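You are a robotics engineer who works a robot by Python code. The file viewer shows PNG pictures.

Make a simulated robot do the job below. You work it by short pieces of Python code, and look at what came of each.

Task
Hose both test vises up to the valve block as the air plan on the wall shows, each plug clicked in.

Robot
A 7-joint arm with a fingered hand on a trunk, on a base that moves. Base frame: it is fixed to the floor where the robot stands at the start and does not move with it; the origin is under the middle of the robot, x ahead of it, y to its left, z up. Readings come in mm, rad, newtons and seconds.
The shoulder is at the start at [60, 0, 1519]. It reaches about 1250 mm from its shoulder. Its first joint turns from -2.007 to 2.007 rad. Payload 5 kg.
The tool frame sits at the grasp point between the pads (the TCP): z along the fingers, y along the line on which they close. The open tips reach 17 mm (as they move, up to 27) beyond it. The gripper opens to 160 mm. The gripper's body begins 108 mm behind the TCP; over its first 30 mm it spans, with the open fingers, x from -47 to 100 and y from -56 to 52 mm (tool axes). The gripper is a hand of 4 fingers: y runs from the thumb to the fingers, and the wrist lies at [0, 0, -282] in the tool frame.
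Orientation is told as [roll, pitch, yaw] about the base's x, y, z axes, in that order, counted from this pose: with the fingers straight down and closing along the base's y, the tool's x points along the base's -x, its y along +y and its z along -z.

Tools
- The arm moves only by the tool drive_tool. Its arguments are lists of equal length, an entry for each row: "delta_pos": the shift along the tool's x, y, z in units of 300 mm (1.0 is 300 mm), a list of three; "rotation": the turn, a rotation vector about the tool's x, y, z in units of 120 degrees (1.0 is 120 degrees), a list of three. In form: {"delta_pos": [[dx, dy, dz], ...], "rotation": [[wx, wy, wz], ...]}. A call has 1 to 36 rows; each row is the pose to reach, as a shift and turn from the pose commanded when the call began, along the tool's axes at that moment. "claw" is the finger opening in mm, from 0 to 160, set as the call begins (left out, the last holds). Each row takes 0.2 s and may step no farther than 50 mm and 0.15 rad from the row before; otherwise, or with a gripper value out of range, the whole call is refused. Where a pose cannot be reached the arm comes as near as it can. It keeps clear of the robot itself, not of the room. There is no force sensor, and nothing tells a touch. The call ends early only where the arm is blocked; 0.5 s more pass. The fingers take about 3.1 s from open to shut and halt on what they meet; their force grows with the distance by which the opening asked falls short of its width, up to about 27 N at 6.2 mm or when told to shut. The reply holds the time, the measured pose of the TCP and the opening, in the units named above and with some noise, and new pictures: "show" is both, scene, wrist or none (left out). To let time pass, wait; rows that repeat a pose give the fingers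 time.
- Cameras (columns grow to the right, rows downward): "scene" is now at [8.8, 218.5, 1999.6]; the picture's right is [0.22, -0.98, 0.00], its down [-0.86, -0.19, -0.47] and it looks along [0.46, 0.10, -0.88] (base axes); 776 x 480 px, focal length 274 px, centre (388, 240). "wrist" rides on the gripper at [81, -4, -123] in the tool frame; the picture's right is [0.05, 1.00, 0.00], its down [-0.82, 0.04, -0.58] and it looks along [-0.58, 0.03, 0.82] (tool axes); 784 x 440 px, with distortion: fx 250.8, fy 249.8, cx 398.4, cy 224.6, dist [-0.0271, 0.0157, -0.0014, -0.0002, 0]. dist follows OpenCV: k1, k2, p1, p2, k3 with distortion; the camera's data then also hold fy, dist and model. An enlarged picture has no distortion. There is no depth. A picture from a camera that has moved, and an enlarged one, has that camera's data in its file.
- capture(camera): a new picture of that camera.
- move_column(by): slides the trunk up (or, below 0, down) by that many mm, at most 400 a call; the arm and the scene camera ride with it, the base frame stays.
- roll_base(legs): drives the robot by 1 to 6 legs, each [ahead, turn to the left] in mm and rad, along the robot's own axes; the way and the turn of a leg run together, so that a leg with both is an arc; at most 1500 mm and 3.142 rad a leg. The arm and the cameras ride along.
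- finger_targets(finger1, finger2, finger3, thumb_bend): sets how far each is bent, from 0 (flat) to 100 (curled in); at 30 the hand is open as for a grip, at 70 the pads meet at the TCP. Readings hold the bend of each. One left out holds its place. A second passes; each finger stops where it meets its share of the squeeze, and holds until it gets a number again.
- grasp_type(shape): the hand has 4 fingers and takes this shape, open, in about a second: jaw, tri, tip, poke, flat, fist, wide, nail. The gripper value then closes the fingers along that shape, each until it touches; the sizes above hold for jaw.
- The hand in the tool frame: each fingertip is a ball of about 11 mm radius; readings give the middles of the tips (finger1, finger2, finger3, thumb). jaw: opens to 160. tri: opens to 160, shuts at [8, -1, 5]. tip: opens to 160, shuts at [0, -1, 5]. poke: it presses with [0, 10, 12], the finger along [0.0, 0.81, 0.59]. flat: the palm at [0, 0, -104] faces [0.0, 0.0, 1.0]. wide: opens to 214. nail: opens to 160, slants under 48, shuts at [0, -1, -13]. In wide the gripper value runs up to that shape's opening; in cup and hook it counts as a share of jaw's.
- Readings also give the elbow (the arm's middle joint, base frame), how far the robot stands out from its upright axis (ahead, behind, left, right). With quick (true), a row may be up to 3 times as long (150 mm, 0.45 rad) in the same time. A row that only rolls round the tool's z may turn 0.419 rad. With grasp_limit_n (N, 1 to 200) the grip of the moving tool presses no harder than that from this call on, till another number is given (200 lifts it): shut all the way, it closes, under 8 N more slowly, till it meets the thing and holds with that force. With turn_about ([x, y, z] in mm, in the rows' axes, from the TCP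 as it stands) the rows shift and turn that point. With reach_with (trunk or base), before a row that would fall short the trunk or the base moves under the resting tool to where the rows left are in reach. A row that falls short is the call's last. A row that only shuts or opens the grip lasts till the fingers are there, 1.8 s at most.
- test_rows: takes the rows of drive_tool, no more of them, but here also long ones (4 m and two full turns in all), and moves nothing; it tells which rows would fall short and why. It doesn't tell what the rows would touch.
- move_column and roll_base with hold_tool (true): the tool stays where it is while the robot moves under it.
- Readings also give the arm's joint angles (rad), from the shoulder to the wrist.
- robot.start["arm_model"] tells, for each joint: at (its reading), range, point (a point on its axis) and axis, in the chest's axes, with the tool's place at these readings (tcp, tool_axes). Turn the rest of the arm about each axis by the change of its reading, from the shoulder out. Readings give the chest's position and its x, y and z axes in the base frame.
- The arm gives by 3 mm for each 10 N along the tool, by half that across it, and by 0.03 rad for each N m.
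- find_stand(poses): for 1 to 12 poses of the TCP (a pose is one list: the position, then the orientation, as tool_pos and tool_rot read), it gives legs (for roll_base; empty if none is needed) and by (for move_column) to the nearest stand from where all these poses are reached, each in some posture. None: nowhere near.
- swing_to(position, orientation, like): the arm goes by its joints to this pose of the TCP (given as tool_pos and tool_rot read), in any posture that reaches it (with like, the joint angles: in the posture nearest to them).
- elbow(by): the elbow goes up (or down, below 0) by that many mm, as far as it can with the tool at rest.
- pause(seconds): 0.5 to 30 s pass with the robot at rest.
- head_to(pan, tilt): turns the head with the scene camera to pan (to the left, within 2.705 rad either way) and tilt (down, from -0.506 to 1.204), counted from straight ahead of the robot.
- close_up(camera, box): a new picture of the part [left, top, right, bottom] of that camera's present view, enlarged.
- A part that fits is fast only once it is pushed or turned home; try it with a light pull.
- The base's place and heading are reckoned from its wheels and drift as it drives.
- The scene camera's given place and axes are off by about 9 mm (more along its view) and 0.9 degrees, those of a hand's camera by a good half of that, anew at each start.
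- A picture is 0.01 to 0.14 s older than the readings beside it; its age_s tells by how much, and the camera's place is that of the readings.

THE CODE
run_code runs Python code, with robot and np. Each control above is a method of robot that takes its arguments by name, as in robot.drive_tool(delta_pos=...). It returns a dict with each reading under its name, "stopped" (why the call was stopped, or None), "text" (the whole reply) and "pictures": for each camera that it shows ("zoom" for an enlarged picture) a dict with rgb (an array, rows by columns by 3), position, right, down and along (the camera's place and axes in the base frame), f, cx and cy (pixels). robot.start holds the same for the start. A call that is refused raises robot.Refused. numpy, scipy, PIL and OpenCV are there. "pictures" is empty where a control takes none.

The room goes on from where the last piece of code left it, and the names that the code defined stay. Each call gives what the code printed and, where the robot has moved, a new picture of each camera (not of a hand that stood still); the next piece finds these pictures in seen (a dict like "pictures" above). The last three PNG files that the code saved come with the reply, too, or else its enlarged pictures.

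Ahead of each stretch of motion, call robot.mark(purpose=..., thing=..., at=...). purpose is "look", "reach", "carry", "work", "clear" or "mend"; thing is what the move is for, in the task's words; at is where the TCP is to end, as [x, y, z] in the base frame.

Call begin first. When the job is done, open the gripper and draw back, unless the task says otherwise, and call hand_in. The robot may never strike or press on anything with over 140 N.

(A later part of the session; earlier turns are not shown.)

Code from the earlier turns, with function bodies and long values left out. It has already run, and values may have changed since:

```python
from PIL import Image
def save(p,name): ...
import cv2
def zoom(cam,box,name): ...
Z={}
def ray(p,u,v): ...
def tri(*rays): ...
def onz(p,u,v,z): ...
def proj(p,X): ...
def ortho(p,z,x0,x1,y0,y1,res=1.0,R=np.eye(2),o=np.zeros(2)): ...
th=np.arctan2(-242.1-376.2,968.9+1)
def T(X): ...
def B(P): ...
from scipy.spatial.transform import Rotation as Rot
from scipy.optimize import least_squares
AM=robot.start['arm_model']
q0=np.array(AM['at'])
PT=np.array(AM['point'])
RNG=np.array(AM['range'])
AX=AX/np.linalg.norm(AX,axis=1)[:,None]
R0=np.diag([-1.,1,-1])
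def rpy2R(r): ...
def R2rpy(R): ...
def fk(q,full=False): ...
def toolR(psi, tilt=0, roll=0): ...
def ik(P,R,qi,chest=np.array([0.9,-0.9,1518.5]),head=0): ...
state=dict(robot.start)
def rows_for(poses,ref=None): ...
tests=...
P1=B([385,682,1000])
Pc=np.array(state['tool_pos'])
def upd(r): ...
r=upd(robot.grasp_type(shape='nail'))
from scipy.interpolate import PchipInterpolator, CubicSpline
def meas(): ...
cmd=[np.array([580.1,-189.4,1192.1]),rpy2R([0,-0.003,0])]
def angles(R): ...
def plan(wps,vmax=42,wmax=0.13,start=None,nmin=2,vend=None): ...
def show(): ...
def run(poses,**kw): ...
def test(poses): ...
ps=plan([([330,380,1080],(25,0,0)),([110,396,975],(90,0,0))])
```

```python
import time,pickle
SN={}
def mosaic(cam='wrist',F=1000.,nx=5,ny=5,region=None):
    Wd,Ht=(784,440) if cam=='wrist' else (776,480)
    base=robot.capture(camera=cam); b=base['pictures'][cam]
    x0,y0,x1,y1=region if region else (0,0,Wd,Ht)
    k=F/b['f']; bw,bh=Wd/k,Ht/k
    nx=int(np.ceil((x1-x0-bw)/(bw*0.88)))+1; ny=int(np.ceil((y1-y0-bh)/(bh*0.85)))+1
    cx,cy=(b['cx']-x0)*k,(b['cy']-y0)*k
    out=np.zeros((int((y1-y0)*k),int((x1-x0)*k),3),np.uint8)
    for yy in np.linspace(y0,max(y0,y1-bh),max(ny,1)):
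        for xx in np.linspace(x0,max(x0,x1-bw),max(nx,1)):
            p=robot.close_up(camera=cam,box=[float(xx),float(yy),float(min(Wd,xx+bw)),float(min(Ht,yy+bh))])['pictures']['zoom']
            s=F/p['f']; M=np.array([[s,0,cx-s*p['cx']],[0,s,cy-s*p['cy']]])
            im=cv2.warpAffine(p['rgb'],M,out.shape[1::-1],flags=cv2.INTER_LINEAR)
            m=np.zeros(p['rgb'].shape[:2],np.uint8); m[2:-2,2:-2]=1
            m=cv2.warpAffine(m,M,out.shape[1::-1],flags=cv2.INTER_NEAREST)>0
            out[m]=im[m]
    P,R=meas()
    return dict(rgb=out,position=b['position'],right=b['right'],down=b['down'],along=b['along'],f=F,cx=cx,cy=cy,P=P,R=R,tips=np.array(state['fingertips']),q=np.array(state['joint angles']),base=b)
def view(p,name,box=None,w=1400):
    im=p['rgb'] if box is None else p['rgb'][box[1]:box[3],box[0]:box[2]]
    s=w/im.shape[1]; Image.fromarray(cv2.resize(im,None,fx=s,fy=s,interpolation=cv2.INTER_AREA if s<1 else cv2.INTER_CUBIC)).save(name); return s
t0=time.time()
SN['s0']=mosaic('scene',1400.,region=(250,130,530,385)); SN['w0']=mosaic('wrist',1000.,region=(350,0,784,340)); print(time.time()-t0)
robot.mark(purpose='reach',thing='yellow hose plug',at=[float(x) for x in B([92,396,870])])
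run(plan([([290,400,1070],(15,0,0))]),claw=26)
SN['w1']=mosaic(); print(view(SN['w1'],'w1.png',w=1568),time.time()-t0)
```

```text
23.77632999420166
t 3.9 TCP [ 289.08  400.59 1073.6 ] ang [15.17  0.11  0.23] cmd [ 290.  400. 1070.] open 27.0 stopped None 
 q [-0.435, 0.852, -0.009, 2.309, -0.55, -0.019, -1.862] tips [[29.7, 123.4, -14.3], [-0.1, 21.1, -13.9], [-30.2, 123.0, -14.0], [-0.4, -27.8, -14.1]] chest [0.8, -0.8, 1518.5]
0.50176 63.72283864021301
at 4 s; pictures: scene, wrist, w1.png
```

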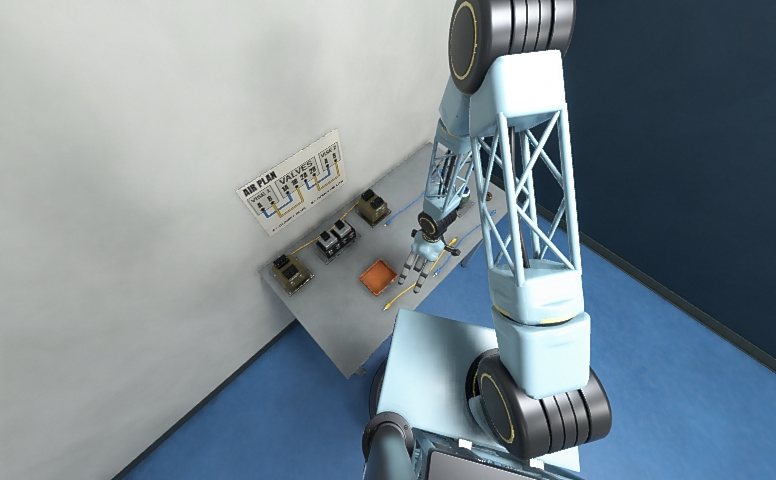

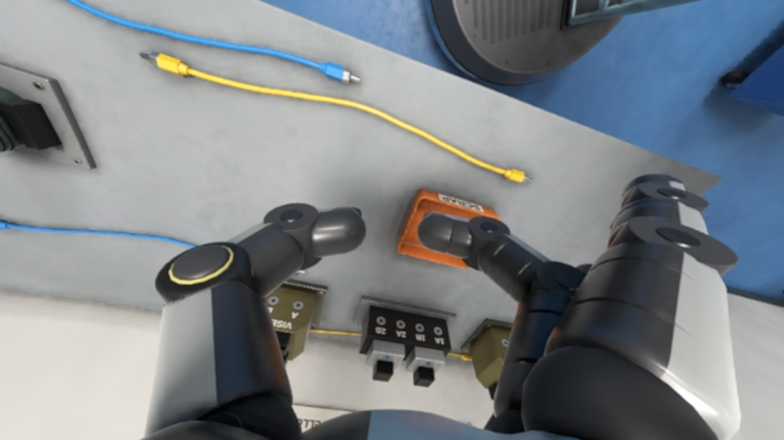

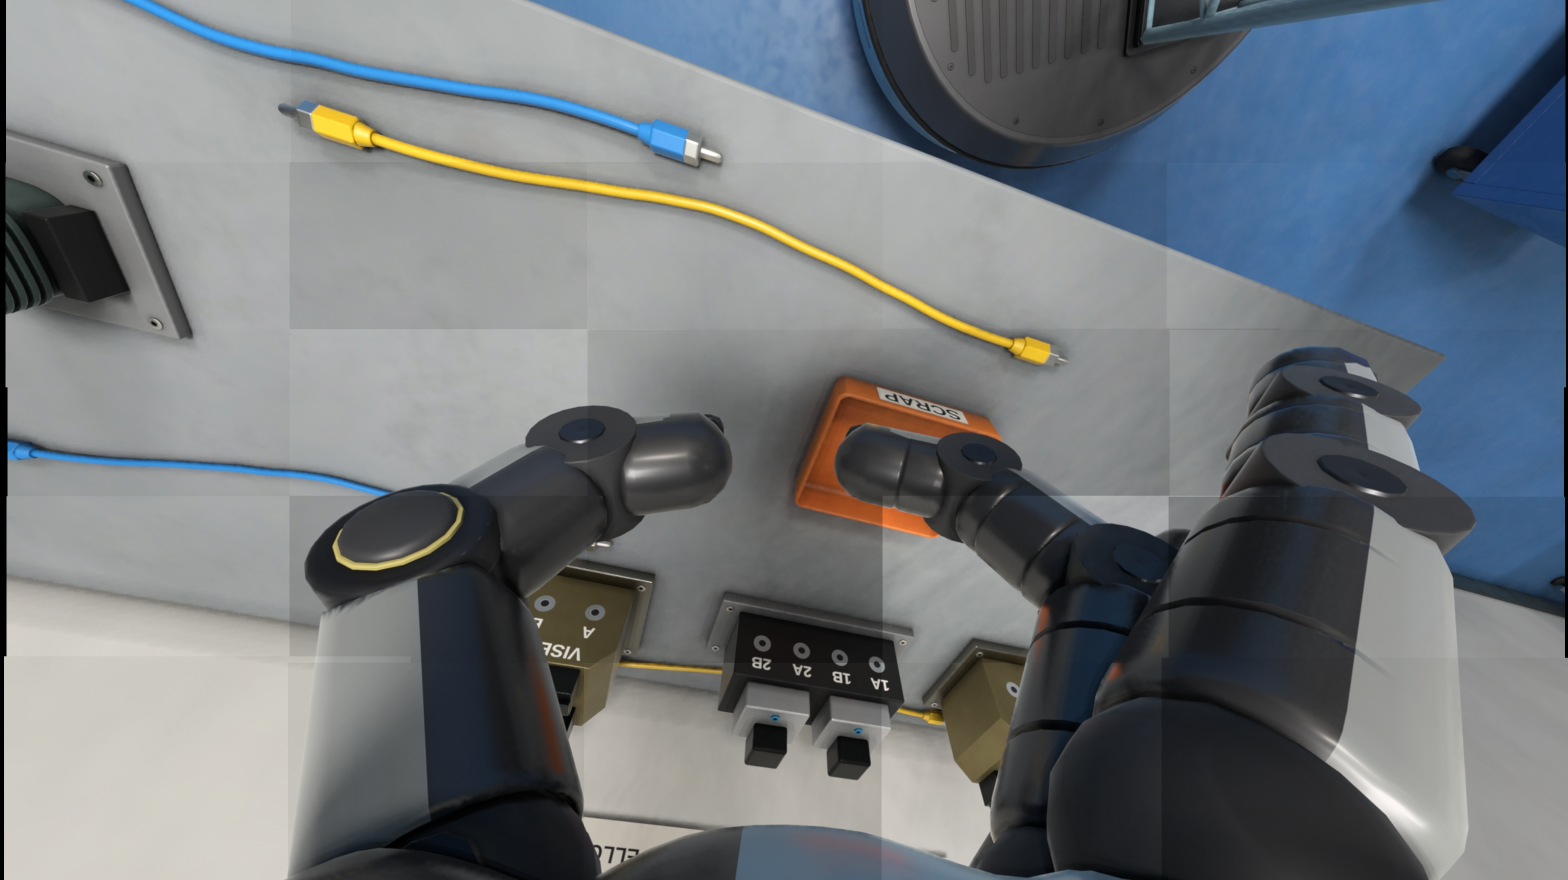

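```python
run(plan([([100,396,935],(90,0,0))]))
SN['w2']=mosaic(); print(view(SN['w2'],'w2.png',w=1568))
```

```text
t 6.8 TCP [ 99.12 397.02 938.3 ] ang [90.17 -0.06  0.  ] cmd [100. 396. 935.] open 26.0 stopped None 
 q [-1.183, 1.222, -0.272, 2.295, -0.635, -0.44, -2.47] tips [[29.8, 123.8, -15.0], [0.6, 24.7, -12.3], [-30.2, 124.2, -14.7], [0.1, -25.6, -14.6]] chest [1.1, -0.6, 1518.7]
0.50176
at 7 s; pictures: scene, wrist, w2.png
```

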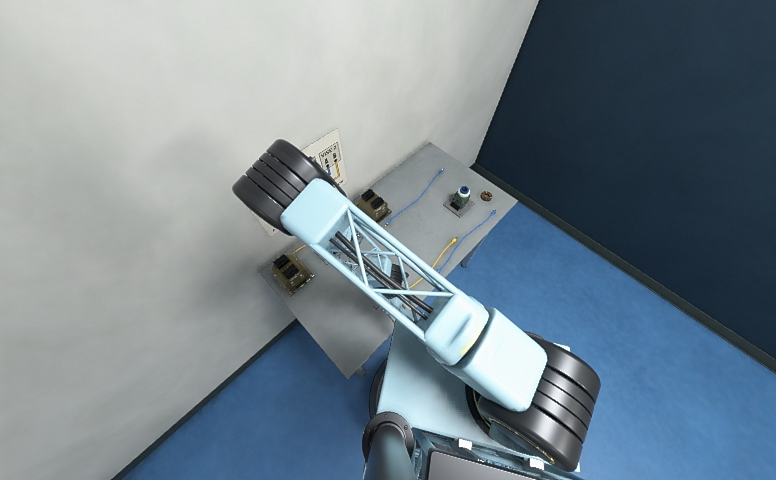

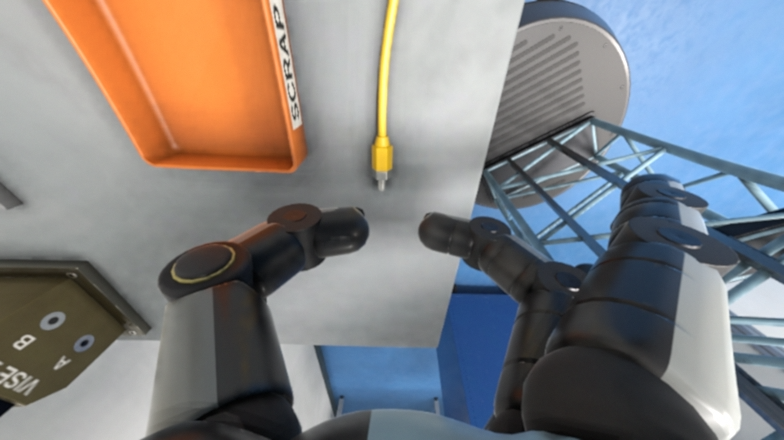

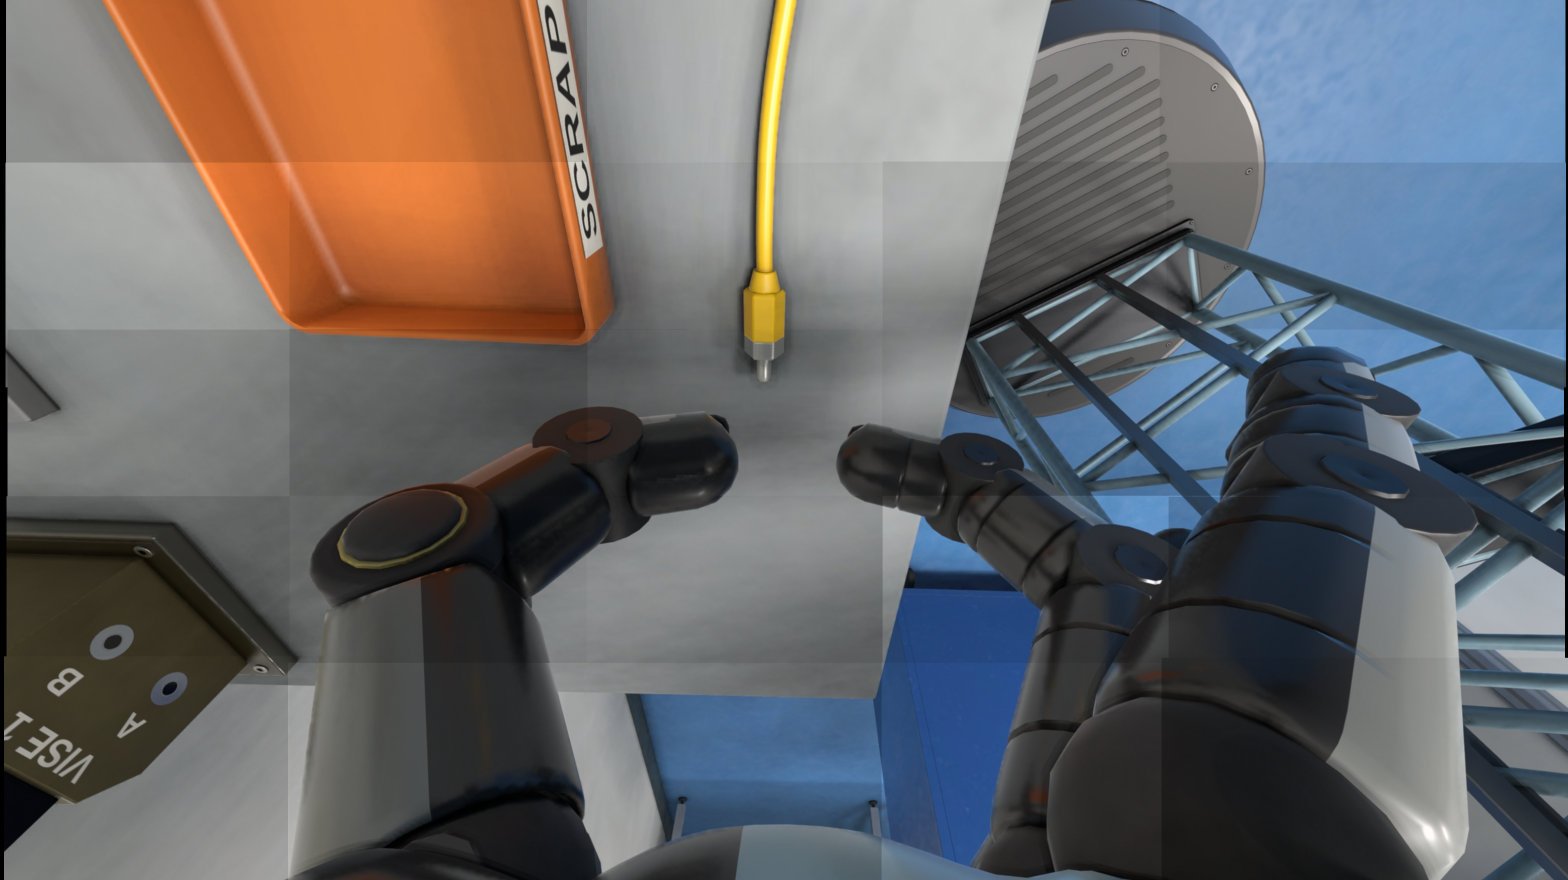

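```python
SN['s2']=mosaic('scene',1400.,region=(330,230,440,330))
print(view(SN['s0'],'s0.png'),view(SN['w0'],'w0.png'),SN['s0']['rgb'].shape,SN['w0']['rgb'].shape)
view(SN['s2'],'s2.png',w=700)
```

```text
0.9776536312849162 0.8092485549132948 (1304, 1432, 3) (1355, 1730, 3)
at 7 s; pictures: s0.png, w0.png, s2.png
```

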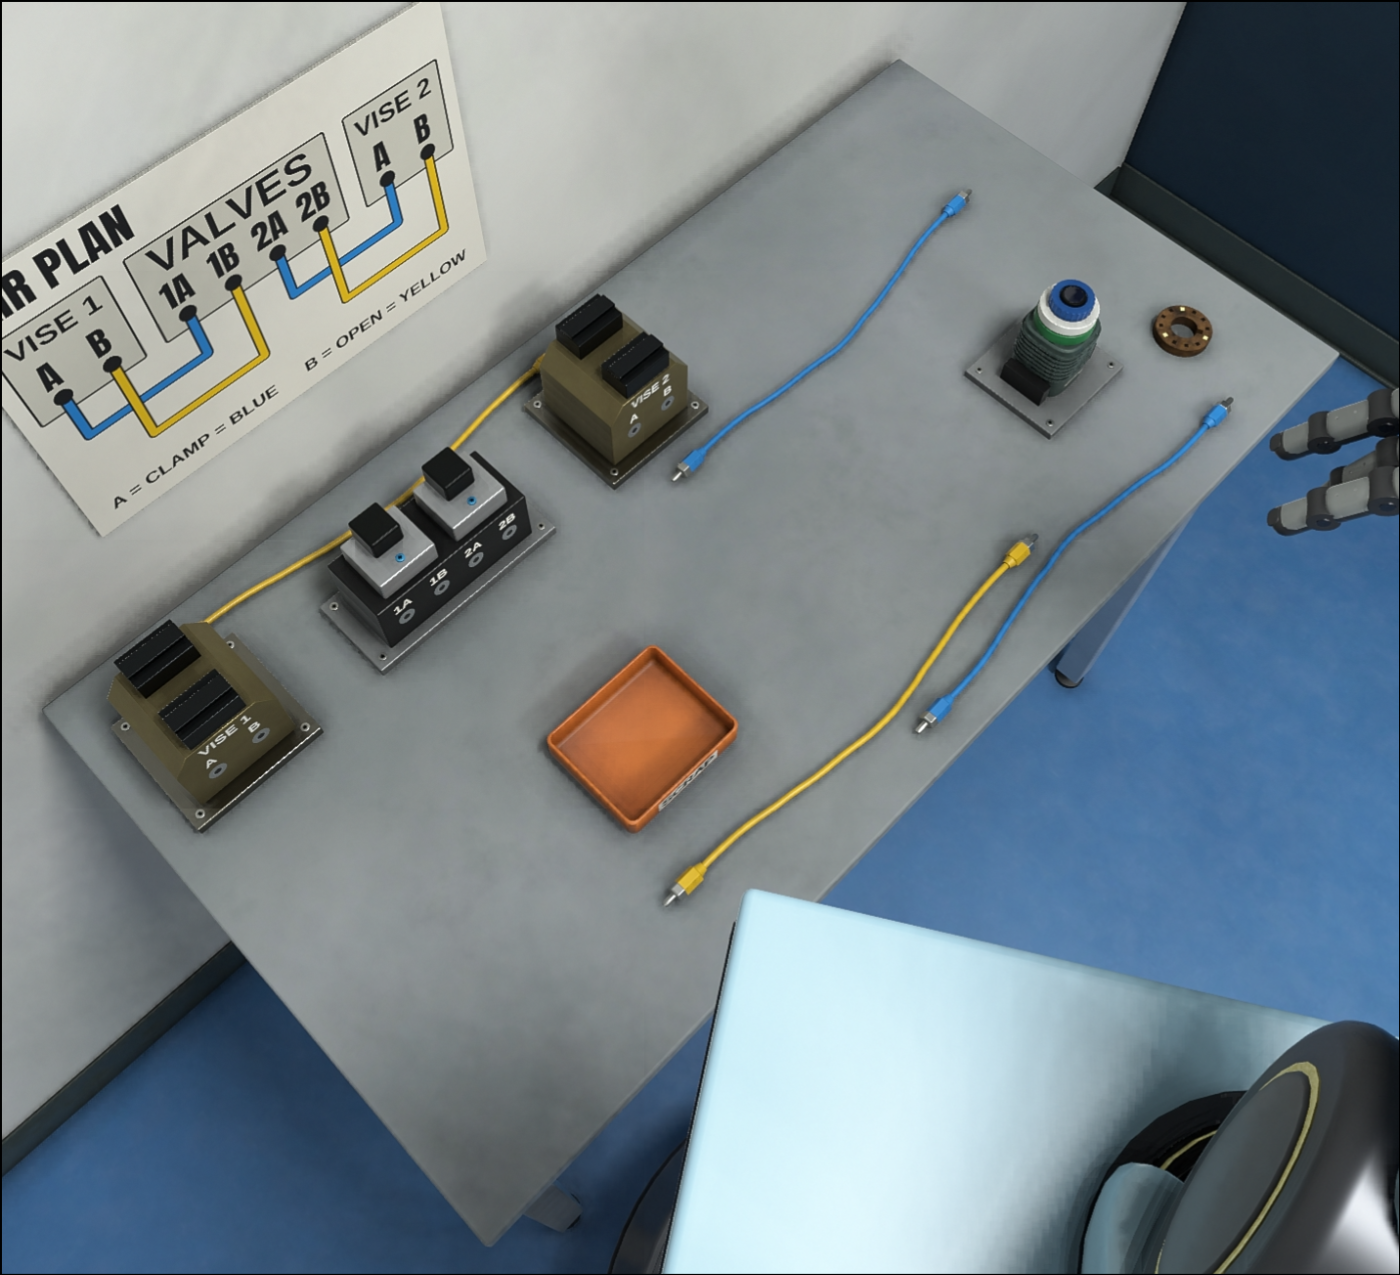

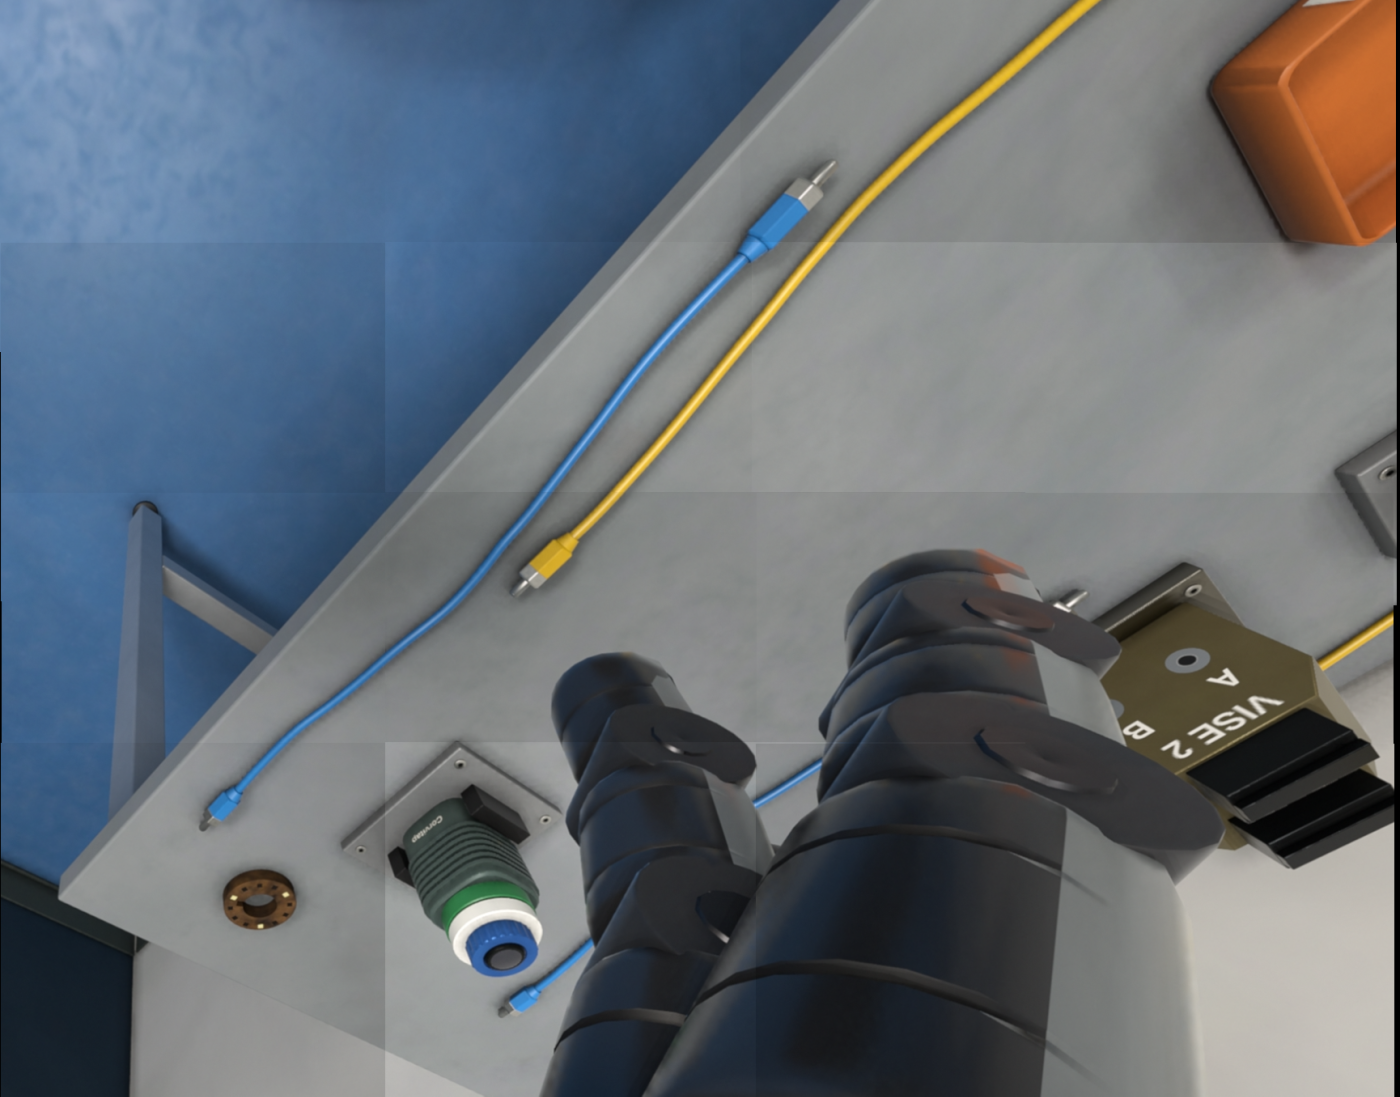

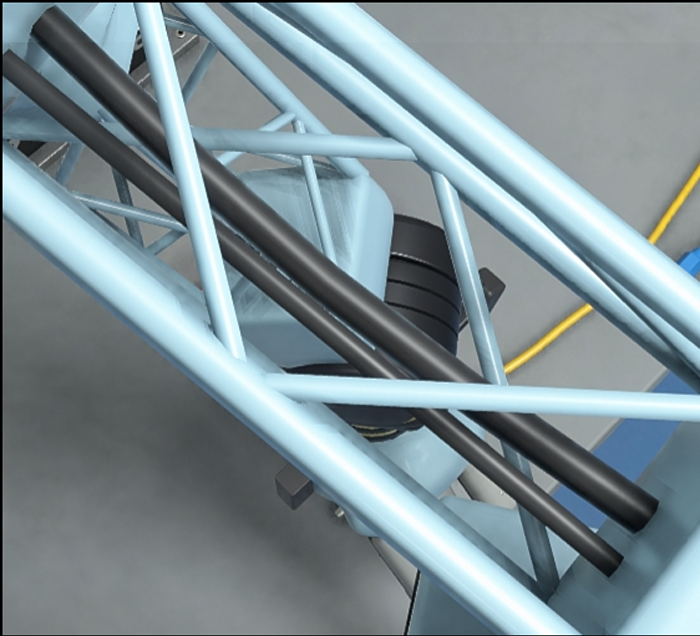

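```python
from scipy import ndimage as ndi
def refine(p,uv,rad=6):
    u,v=int(round(uv[0])),int(round(uv[1])); Rr=rad*3
    g=p['rgb'][max(0,v-Rr):v+Rr+1,max(0,u-Rr):u+Rr+1].astype(float).mean(2); ou,ov=max(0,u-Rr),max(0,v-Rr)
    g=cv2.resize(g,None,fx=4,fy=4,interpolation=cv2.INTER_CUBIC); gs=ndi.gaussian_filter(g,3)
    Y,X=np.mgrid[:g.shape[0],:g.shape[1]]; X=(X+.5)/4-.5+ou; Y=(Y+.5)/4-.5+ov
    d=np.hypot(X-uv[0],Y-uv[1])
    i=np.unravel_index(np.argmin(np.where(d<rad*0.6,gs,1e9)),g.shape)
    hi=np.percentile(gs[d<rad*1.8],88); best=None
    for fr in (0.5,0.4,0.3,0.2,0.12):
        lab,n=ndi.label(gs<gs[i]+fr*(hi-gs[i])); m=lab==lab[i]
        if d[m].max()<rad*2.2: return np.array([X[m].mean(),Y[m].mean()])
    return np.array(uv,float)
OBS={}
def add(view_,s,pts,rad=None):
    for n,v in pts.items():
        uv=(np.array(v[:2],float)+.5)/s-.5
        OBS[(view_,n)]=refine(SN[view_],uv,v[2]) if len(v)>2 else uv
add('s0',0.97765,dict(v1A=(217,771,4),v1B=(260,735,4),p1A=(406,616,4),p1B=(441,587,4),p2A=(475,559,4),p2B=(509,532,4),v2A=(634,430,3),v2B=(667,403,3),v1FL=(200,814,3),v1FR=(306,727,3),v1BR=(231,644,3),vbFL=(382,656,3),vbFR=(541,526,3),v2FL=(614,472,3),v2FR=(695,405,3),v2BL=(537,405,3),rgFL=(1048,422,3),rgBL=(979,370,3),rgFR=(1107,367,3),cFL=(488,1246),cFR=(1340,354),ytip=(667,905),btip=(918,732),ytip2=(1035,535)))
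add('w0',0.80925,dict(v2A=(1187,660,9),v2FL=(1193,590,4),rgFL=(460,764,4),rgBL=(545,820,4),rgFR=(361,850,3),vbFR=(1387,474,4),cFR=(60,899),btip=(833,162),ytip2=(514,595)))
add('w1',0.50176,dict(p1A=(877,664,8),p1B=(839,657,8),p2A=(801,650,8),p2B=(762,643,8),v2A=(595,612,8),v2B=(545,603,8),v1B=(1014,689,7),v2FL=(639,586,4),vbFR=(731,608,4),vbFL=(902,640,4),v1FR=(976,656,4),rgFL=(93,177,7),rgBL=(157,323,6),cFL=(1446,355),ytip=(1067,360),btip=(722,158),ytip2=(278,106)))
add('w2',0.50176,dict(v1B=(113,642,16),v1A=(169,688,14),v1FR=(142,550,7),v1FL=(260,669,5),cFL=(875,698),ytip=(764,381)))
def sheet(keys,name='sheet.png',h=20,cell=140,nc=10):
    ims=[]
    for k in keys:
        uv=OBS[k]; s=cell/(2*h); M=np.array([[s,0,cell/2-s*uv[0]],[0,s,cell/2-s*uv[1]]])
        im=cv2.warpAffine(SN[k[0]]['rgb'],M,(cell,cell),flags=cv2.INTER_CUBIC)
        cv2.drawMarker(im,(cell//2,cell//2),(255,0,0),cv2.MARKER_CROSS,8,1); cv2.putText(im,k[0]+' '+k[1],(2,12),0,0.42,(0,255,0),1); ims.append(im)
    while len(ims)%nc: ims.append(ims[0]*0)
    Image.fromarray(np.vstack([np.hstack(ims[i:i+nc]) for i in range(0,len(ims),nc)])).save(name)
sheet(list(OBS))
view(SN['w2'],'tips.png',box=(1200,500,1900,1060),w=1400)
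```

```text
at 7 s; pictures: sheet.png, tips.png
```

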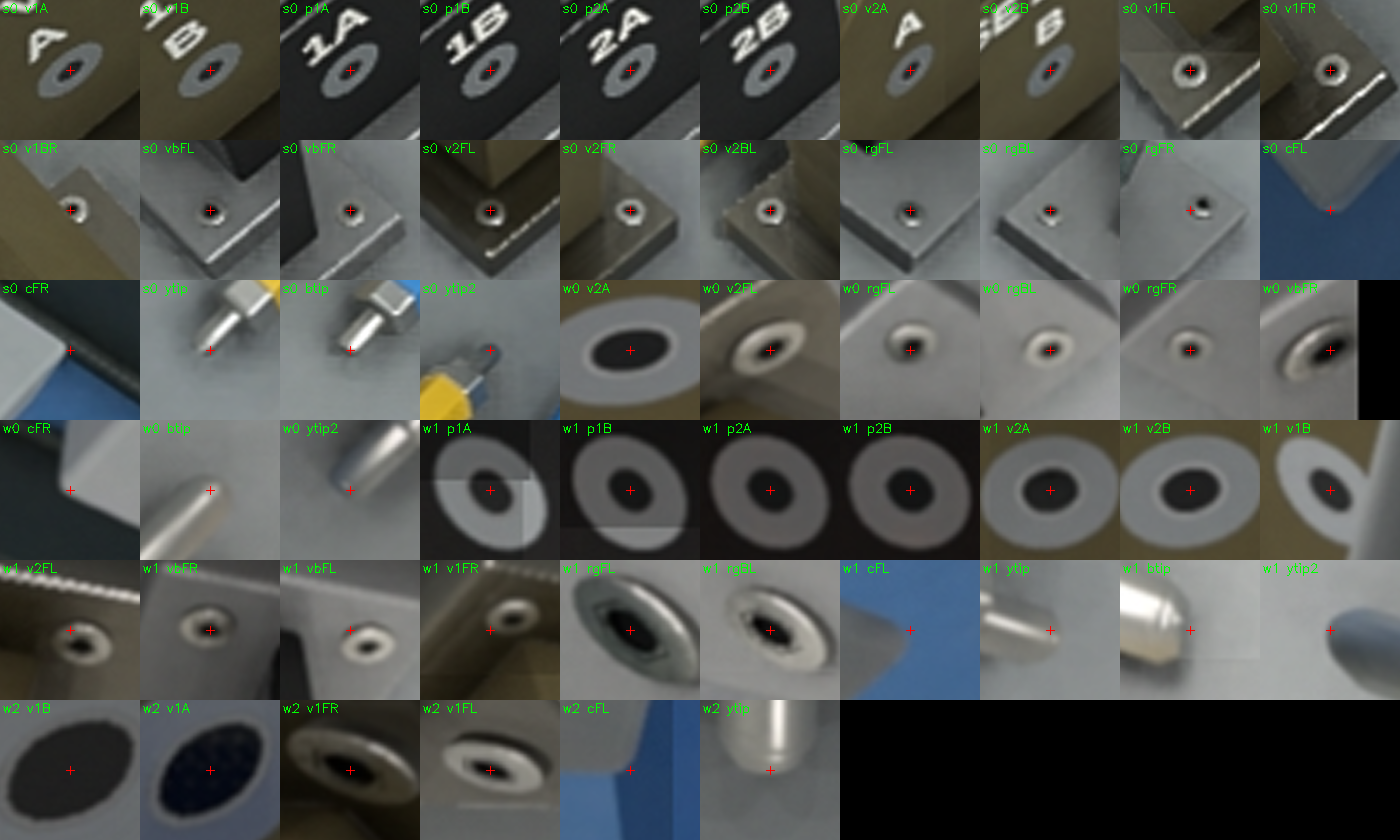

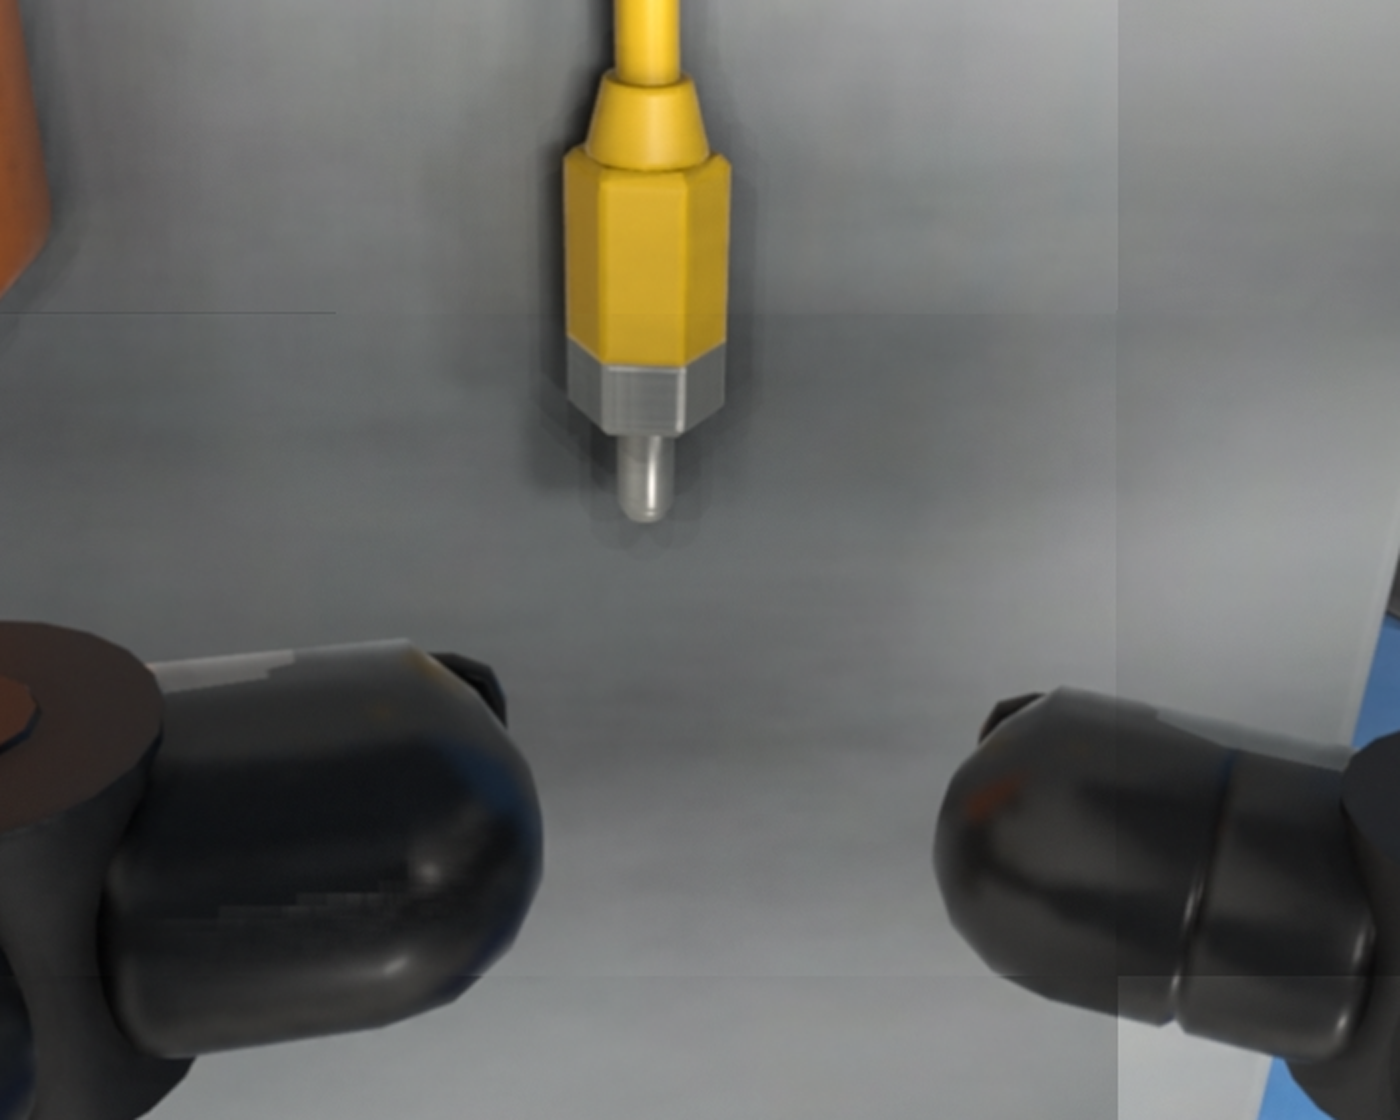

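```python
OBS[('w1','v2FL')]+=(3,4); OBS[('w1','vbFL')]+=(5,4.7); OBS[('w1','v1FR')]+=(6.5,-3); OBS[('s0','rgFR')]+=(3.7,-1.7)
def camR(p):
    R=np.stack([p['right'],p['down'],p['along']],1); u,s,vt=np.linalg.svd(R); return u@vt
TIPOBS=[('w2',np.array([0.1,-25.6,-14.6]),np.array([1376.5,919])),('w2',np.array([0.6,24.7,-12.3]),np.array([1744.5,925]))]
# nominal mount
p=SN['w2']; 
for k in ('w0','w1','w2'): p=SN[k]; print(p['R'].T@(p['position']-p['P']), (p['R'].T@camR(p)).round(4).ravel()*100)
MC=np.mean([SN[k]['R'].T@(SN[k]['position']-SN[k]['P']) for k in('w0','w1','w2')],0)
MR=Rot.from_matrix([SN[k]['R'].T@camR(SN[k]) for k in('w0','w1','w2')]).mean().as_matrix()
CAL=dict(w=np.zeros(6),s=np.zeros(6)); PTS={}; DV={}
def pose(p,c,d=None):
    R=camR(p); o=np.array(p['position'],float)
    if d is not None:
        Rd=Rot.from_rotvec(d[3:]).as_matrix(); o=p['P']+Rd@(o-p['P'])+d[:3]; R=Rd@R
    return o+R@c[:3],R@Rot.from_rotvec(c[3:]).as_matrix()
def pj(p,o,R,X):
    c=(np.atleast_2d(X)-o)@R; return c[:,:2]/c[:,2:]*p['f']+[p['cx'],p['cy']]
PORTS=['v1A','v1B','p1A','p1B','p2A','p2B','v2A','v2B']
def BA(verbose=True):
    views=sorted({k[0] for k in OBS}); names=sorted({k[1] for k in OBS})
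    names=[n for n in names if sum(k[1]==n for k in OBS)>1]
    wv=[v for v in views if v[0]=='w']
    X0=[PTS[n] if n in PTS else tri(*[ray(SN[k[0]],*OBS[k]) for k in OBS if k[1]==n])[0] for n in names]
    x0=np.r_[CAL['w'],CAL['s'],np.concatenate([DV.get(v,np.zeros(6)) for v in wv]),np.ravel(X0)]
    keys=[k for k in OBS if k[1] in names]
    def un(x): return x[:6],x[6:12],{v:x[12+6*i:18+6*i] for i,v in enumerate(wv)},{n:x[12+6*len(wv)+3*i:15+6*len(wv)+3*i] for i,n in enumerate(names)}
    def f(x):
        cw,cs,dv,X=un(x); ps={v:pose(SN[v],cw,dv[v]) if v[0]=='w' else pose(SN[v],cs) for v in views}
        r=[(pj(SN[k[0]],*ps[k[0]],X[k[1]])[0]-OBS[k])/(4 if k[1][0]=='c' or 'tip' in k[1] else 0.7 if k[1] in PORTS else 1.3) for k in keys]
        for v,P,uv in TIPOBS: r.append((pj(SN[v],MC+MR@cw[:3],MR@Rot.from_rotvec(cw[3:]).as_matrix(),P)[0]-uv)/6)
        r+= [cw[:3]/4,cw[3:]/0.008,cs[:3]/9,cs[3:]/0.015]
        for v in wv: r+=[dv[v][:3]/0.4,dv[v][3:]/0.0015]
        z=np.array([X[n][2] for n in PORTS if n in X]); r.append((z-z.mean())/0.3)
        z=np.array([X[n][2] for n in names if n[2:] in('FL','FR') and n[0]=='v']); r.append((z-z.mean())/0.5)
        return np.concatenate(r)
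    s=least_squares(f,x0,loss='soft_l1',f_scale=2,x_scale='jac')
    cw,cs,dv,X=un(s.x); CAL['w']=cw;CAL['s']=cs;PTS.update(X);DV.update(dv)
    C=np.sqrt(np.diag(np.linalg.inv(s.jac.T@s.jac)))
    print('cost',s.cost,'w',cw[:3],np.degrees(cw[3:]),'sd',C[:3],np.degrees(C[3:6]),'s',cs[:3],np.degrees(cs[3:]))
    if verbose:
        for v in wv: print(v,dv[v][:3],np.degrees(dv[v][3:]))
        for i,n in enumerate(names): print(n,T(X[n]),C[12+6*len(wv)+3*i:15+6*len(wv)+3*i])
    print('bad',[(k,s.fun[2*i:2*i+2].round(1)) for i,k in enumerate(keys) if np.abs(s.fun[2*i:2*i+2]).max()>2], s.fun[2*len(keys):2*len(keys)+2*len(TIPOBS)])
BA()
```

```text
[  81.93   -3.98 -123.55] [  5.15 -81.65 -57.5   99.87   4.18   3.01  -0.05 -57.58  81.76]
[  81.8    -2.52 -118.67] [  5.16 -81.59 -57.59  99.87   4.18   3.01  -0.05 -57.67  81.7 ]
[  79.38   -4.75 -121.12] [  5.13 -81.51 -57.7   99.87   4.23   2.89   0.09 -57.77  81.62]
cost 4.980951258326692 w [ 2.3   0.89 -0.92] [ 0.24  0.16 -0.12] sd [0.62 0.63 1.62] [0.12 0.16 0.18] s [-4.43 -4.37  4.24] [ 0.45  0.07 -0.59]
w0 [-0.07  0.   -0.08] [-0.01  0.04 -0.01]
w1 [0.1  0.1  0.36] [ 0.06 -0.06 -0.01]
w2 [-0.04 -0.12 -0.26] [-0.07 -0.01  0.02]
btip [341.36 362.32 862.53] [1.04 1.46 3.61]
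cFL [-190.11  319.1   856.42] [3.47 2.38 3.13]
cFR [964.53 329.66 863.39] [14.26  3.93 13.81]
p1A [ 84.8  743.89 903.04] [1.82 3.32 2.64]
p1B [125.   744.22 903.07] [1.77 3.23 2.64]
p2A [165.2  744.65 903.06] [1.74 3.14 2.64]
p2B [205.41 744.98 903.07] [1.74 3.07 2.64]
rgBL [680.32 575.27 867.77] [2.4  2.52 2.91]
rgFL [682.29 485.32 866.86] [2.27 2.14 2.86]
rgFR [781.85 485.15 867.93] [3.58 2.45 4.02]
v1A [-118.45  741.77  903.15] [2.43 3.91 2.62]
v1B [-74.17 742.37 903.14] [2.24 3.77 2.62]
v1FL [-151.53  736.57  871.45] [2.63 4.12 2.87]
v1FR [-41.04 738.16 871.43] [2.14 3.79 2.85]
v2A [364.14 746.54 903.03] [1.93 2.88 2.64]
v2B [408.32 747.11 903.06] [2.09 2.87 2.65]
v2FL [331.07 741.55 871.41] [1.96 3.04 2.86]
vbFL [ 49.62 743.97 871.4 ] [1.98 3.6  2.87]
vbFR [240.2  745.72 871.45] [1.91 3.18 2.87]
ytip [ 77.16 407.64 864.7 ] [1.99 1.9  4.47]
ytip2 [572.48 413.02 866.26] [2.52 1.8  3.61]
bad [] [-0.39  0.2   0.24 -0.29]
at 7 s; pictures: none, as the robot has not moved
```

```python
r=robot.capture(camera='wrist'); print([k for k in r]); print(r['text'])
for k in ('w0','w1','w2'):
    p=SN[k]; Rt=camR(p)@MR.T; print(k,T(p['position']-Rt@np.array([81,-4,-123])),angles(Rt))
def cal(p,v=None):
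    o,R=pose(p,CAL['w'] if p['position'][2]<1700 else CAL['s'],DV.get(v))
    q=dict(p); q.update(position=o,right=R[:,0],down=R[:,1],along=R[:,2]); return q
p=cal(SN['w2'],'w2')
for n,(u,v),h in [('L rear',(564,160),0),('R rear',(731,162),0),('L front',(569,400),0),('R front',(725,402),0),('L nut',(567,338),0),('R nut',(727,341),0),('top front',(643,435),7),('top rear',(643,172),7),('tip',(646,510),0)]:
    print(n,T(onz(p,1200+u/2,500+v/2,865+h)))
```

```text
['stopped', 'text', 'taken', 'pictures']
taken
w0 [ 590.02  151.61 1192.55] [-57.48   0.1    0.08]
w1 [ 287.79  399.41 1069.27] [15.18  0.11  0.25]
w2 [ 97.34 397.88 936.52] [90.16  0.02 -0.05]
L rear [115.72 416.69 865.  ]
R rear [116.46 400.39 865.  ]
L front [ 90.53 416.24 865.  ]
R front [ 91.24 399.89 865.  ]
L nut [ 97.39 416.44 865.  ]
R nut [ 98.   399.98 865.  ]
top front [ 90.26 408.1  872.  ]
top rear [117.25 408.63 872.  ]
tip [ 78.17 407.92 865.  ]
at 7 s; pictures: none, as the robot has not moved
```

```python
MC=np.array([81.3,-4,-123.2]); BA(False)
def sync(n=6):
    ps=[robot.capture(camera='wrist')['pictures']['wrist'] for _ in range(n+1)][1:]
    Rc=Rot.from_matrix([camR(p) for p in ps]).mean().as_matrix(); o=np.mean([p['position'] for p in ps],0)
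    Rt=Rc@MR.T; cmd[0]=o-Rt@MC; cmd[1]=Rt
    print('sync',T(cmd[0]),angles(Rt),'sd',np.std([p['position'] for p in ps],0))
    return o,Rc
def snap(name,F=1000.,region=None):
    o,Rc=sync(); p=mosaic('wrist',F,region=region)
    p.update(position=o,right=Rc[:,0],down=Rc[:,1],along=Rc[:,2],P=cmd[0].copy(),R=cmd[1].copy()); SN[name]=p; return p
sync()
run(plan([([110.5,408.4,877],(91,0,0))],vmax=20))
p=snap('w3',1500.,(290,150,500,290)); print(view(p,'w3.png'))
```

```text
cost 4.901093290801132 w [ 2.48 -0.05  0.47] [ 0.24  0.17 -0.14] sd [0.62 0.63 1.62] [0.12 0.16 0.18] s [-4.38 -3.98  5.68] [ 0.42  0.06 -0.61]
bad [] [-0.22  0.14  0.19 -0.34]
sync [ 97.04 397.88 936.32] [90.16  0.02 -0.05] sd [0. 0. 0.]
t 8.3 TCP [111.61 406.64 878.8 ] ang [90.45 -0.    0.11] cmd [110.5 408.4 877. ] open 26.0 stopped None 
 q [-1.162, 1.349, -0.272, 2.176, -0.641, -0.456, -2.464] tips [[29.8, 123.8, -15.0], [0.6, 24.7, -12.3], [-30.2, 124.2, -14.7], [0.1, -25.6, -14.6]] chest [0.6, -0.4, 1518.7]
sync [111.62 406.94 876.08] [90.55  0.06  0.04] sd [0. 0. 0.]
1.1155378486055776
at 8 s; pictures: scene, wrist, w3.png
```

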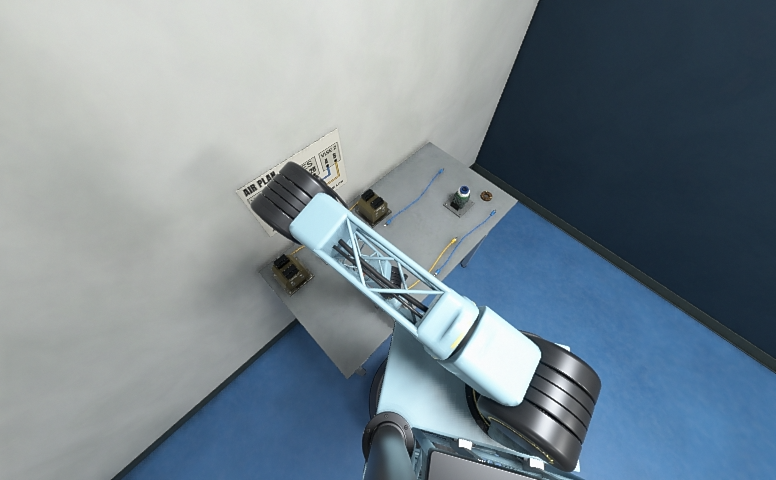

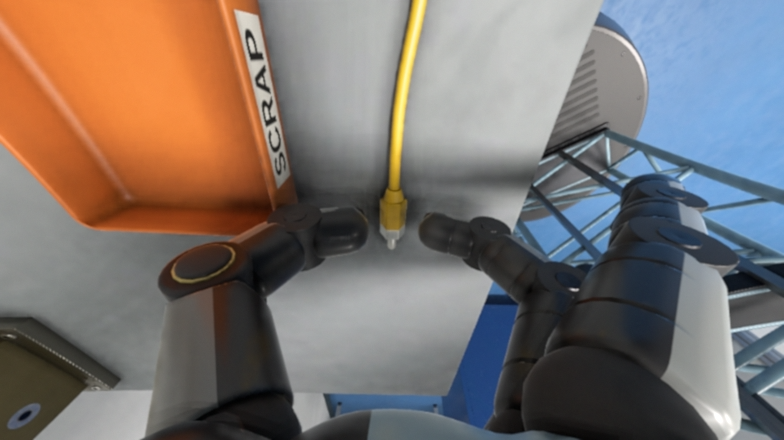

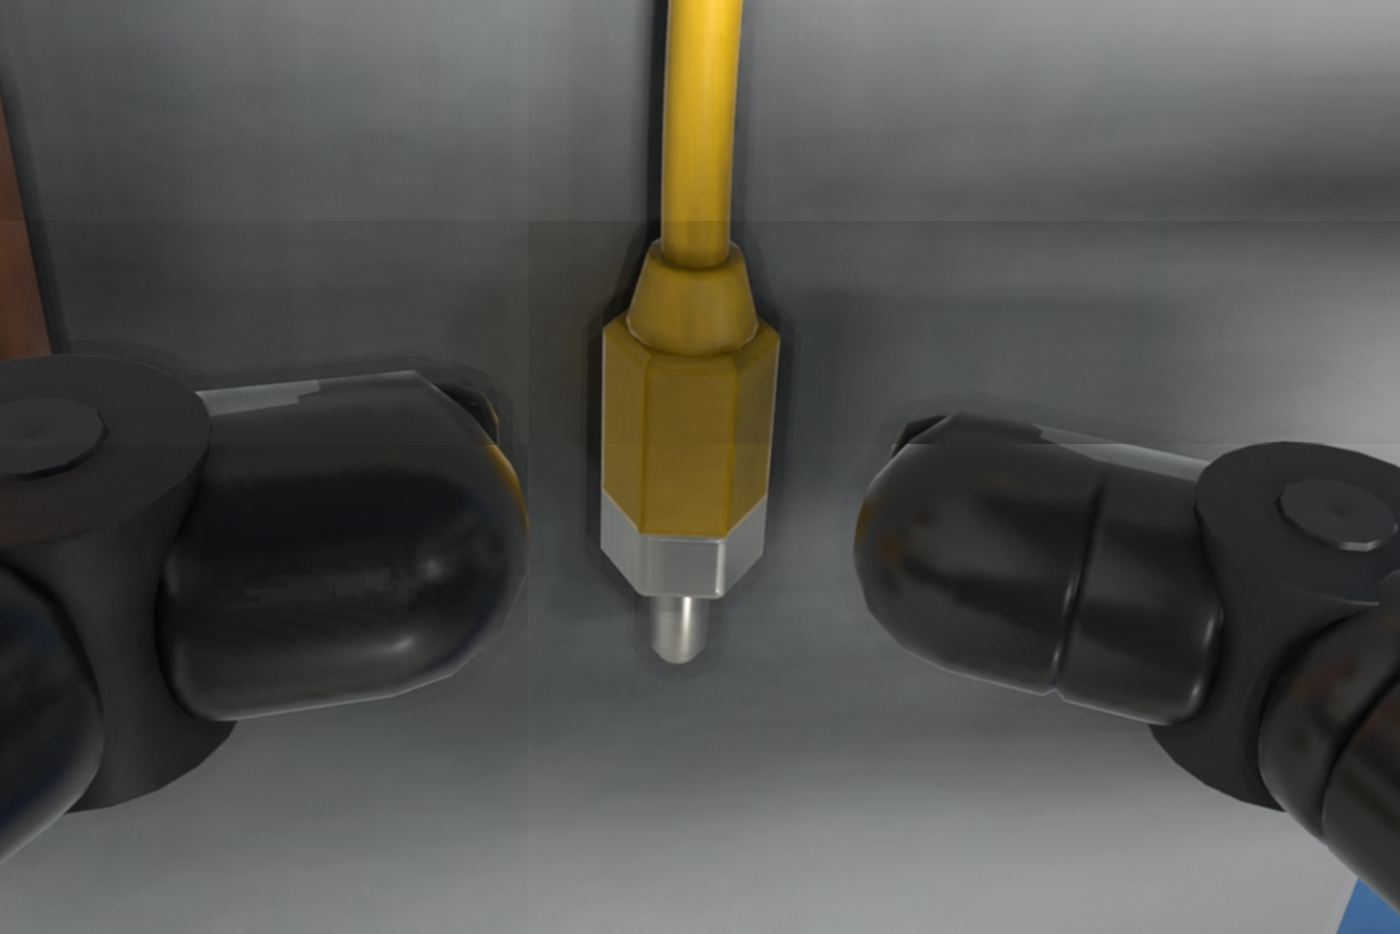

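```python
SN['p3']=SN['w3']; p=snap('w3',1000.,(0,100,500,440)); print(view(p,'w3.png'))
a=cal(SN['w2'],'w2'); b=cal(SN['p3']); s=1.11554
for n,(u,v),(u2,v2) in [('L nut',(567,338),(602,490)),('R nut',(727,341),(767,493)),('TL nut',(603,365),(639,535)),('TR nut',(685,366),(726,536)),('L rear',(564,160),(603,328)),('R rear',(731,162),(780,334)),('L front',(569,400),(602,549)),('R front',(725,402),(762,552))]:
    X,e=tri(ray(a,1200+u/2,500+v/2),ray(b,u2/s,v2/s)); print(n,T(X),e[0])
```

```text
sync [111.62 406.94 876.08] [90.55  0.06  0.04] sd [0. 0. 0.]
0.7024586051179127
L nut [ 96.56 415.72 861.07] 0.7255197098966039
R nut [ 97.34 399.14 861.28] 0.6767781998455928
TL nut [ 97.26 411.56 869.24] 0.5740160663609039
TR nut [ 97.75 403.27 869.42] 0.630709268212226
L rear [115.12 416.01 861.12] 0.6896468385696991
R rear [116.64 399.54 863.24] 0.7038593964436987
L front [ 90.25 415.45 862.47] 0.6788160778158276
R front [ 91.22 399.12 862.95] 0.5980654771548036
at 8 s; pictures: w3.png
```

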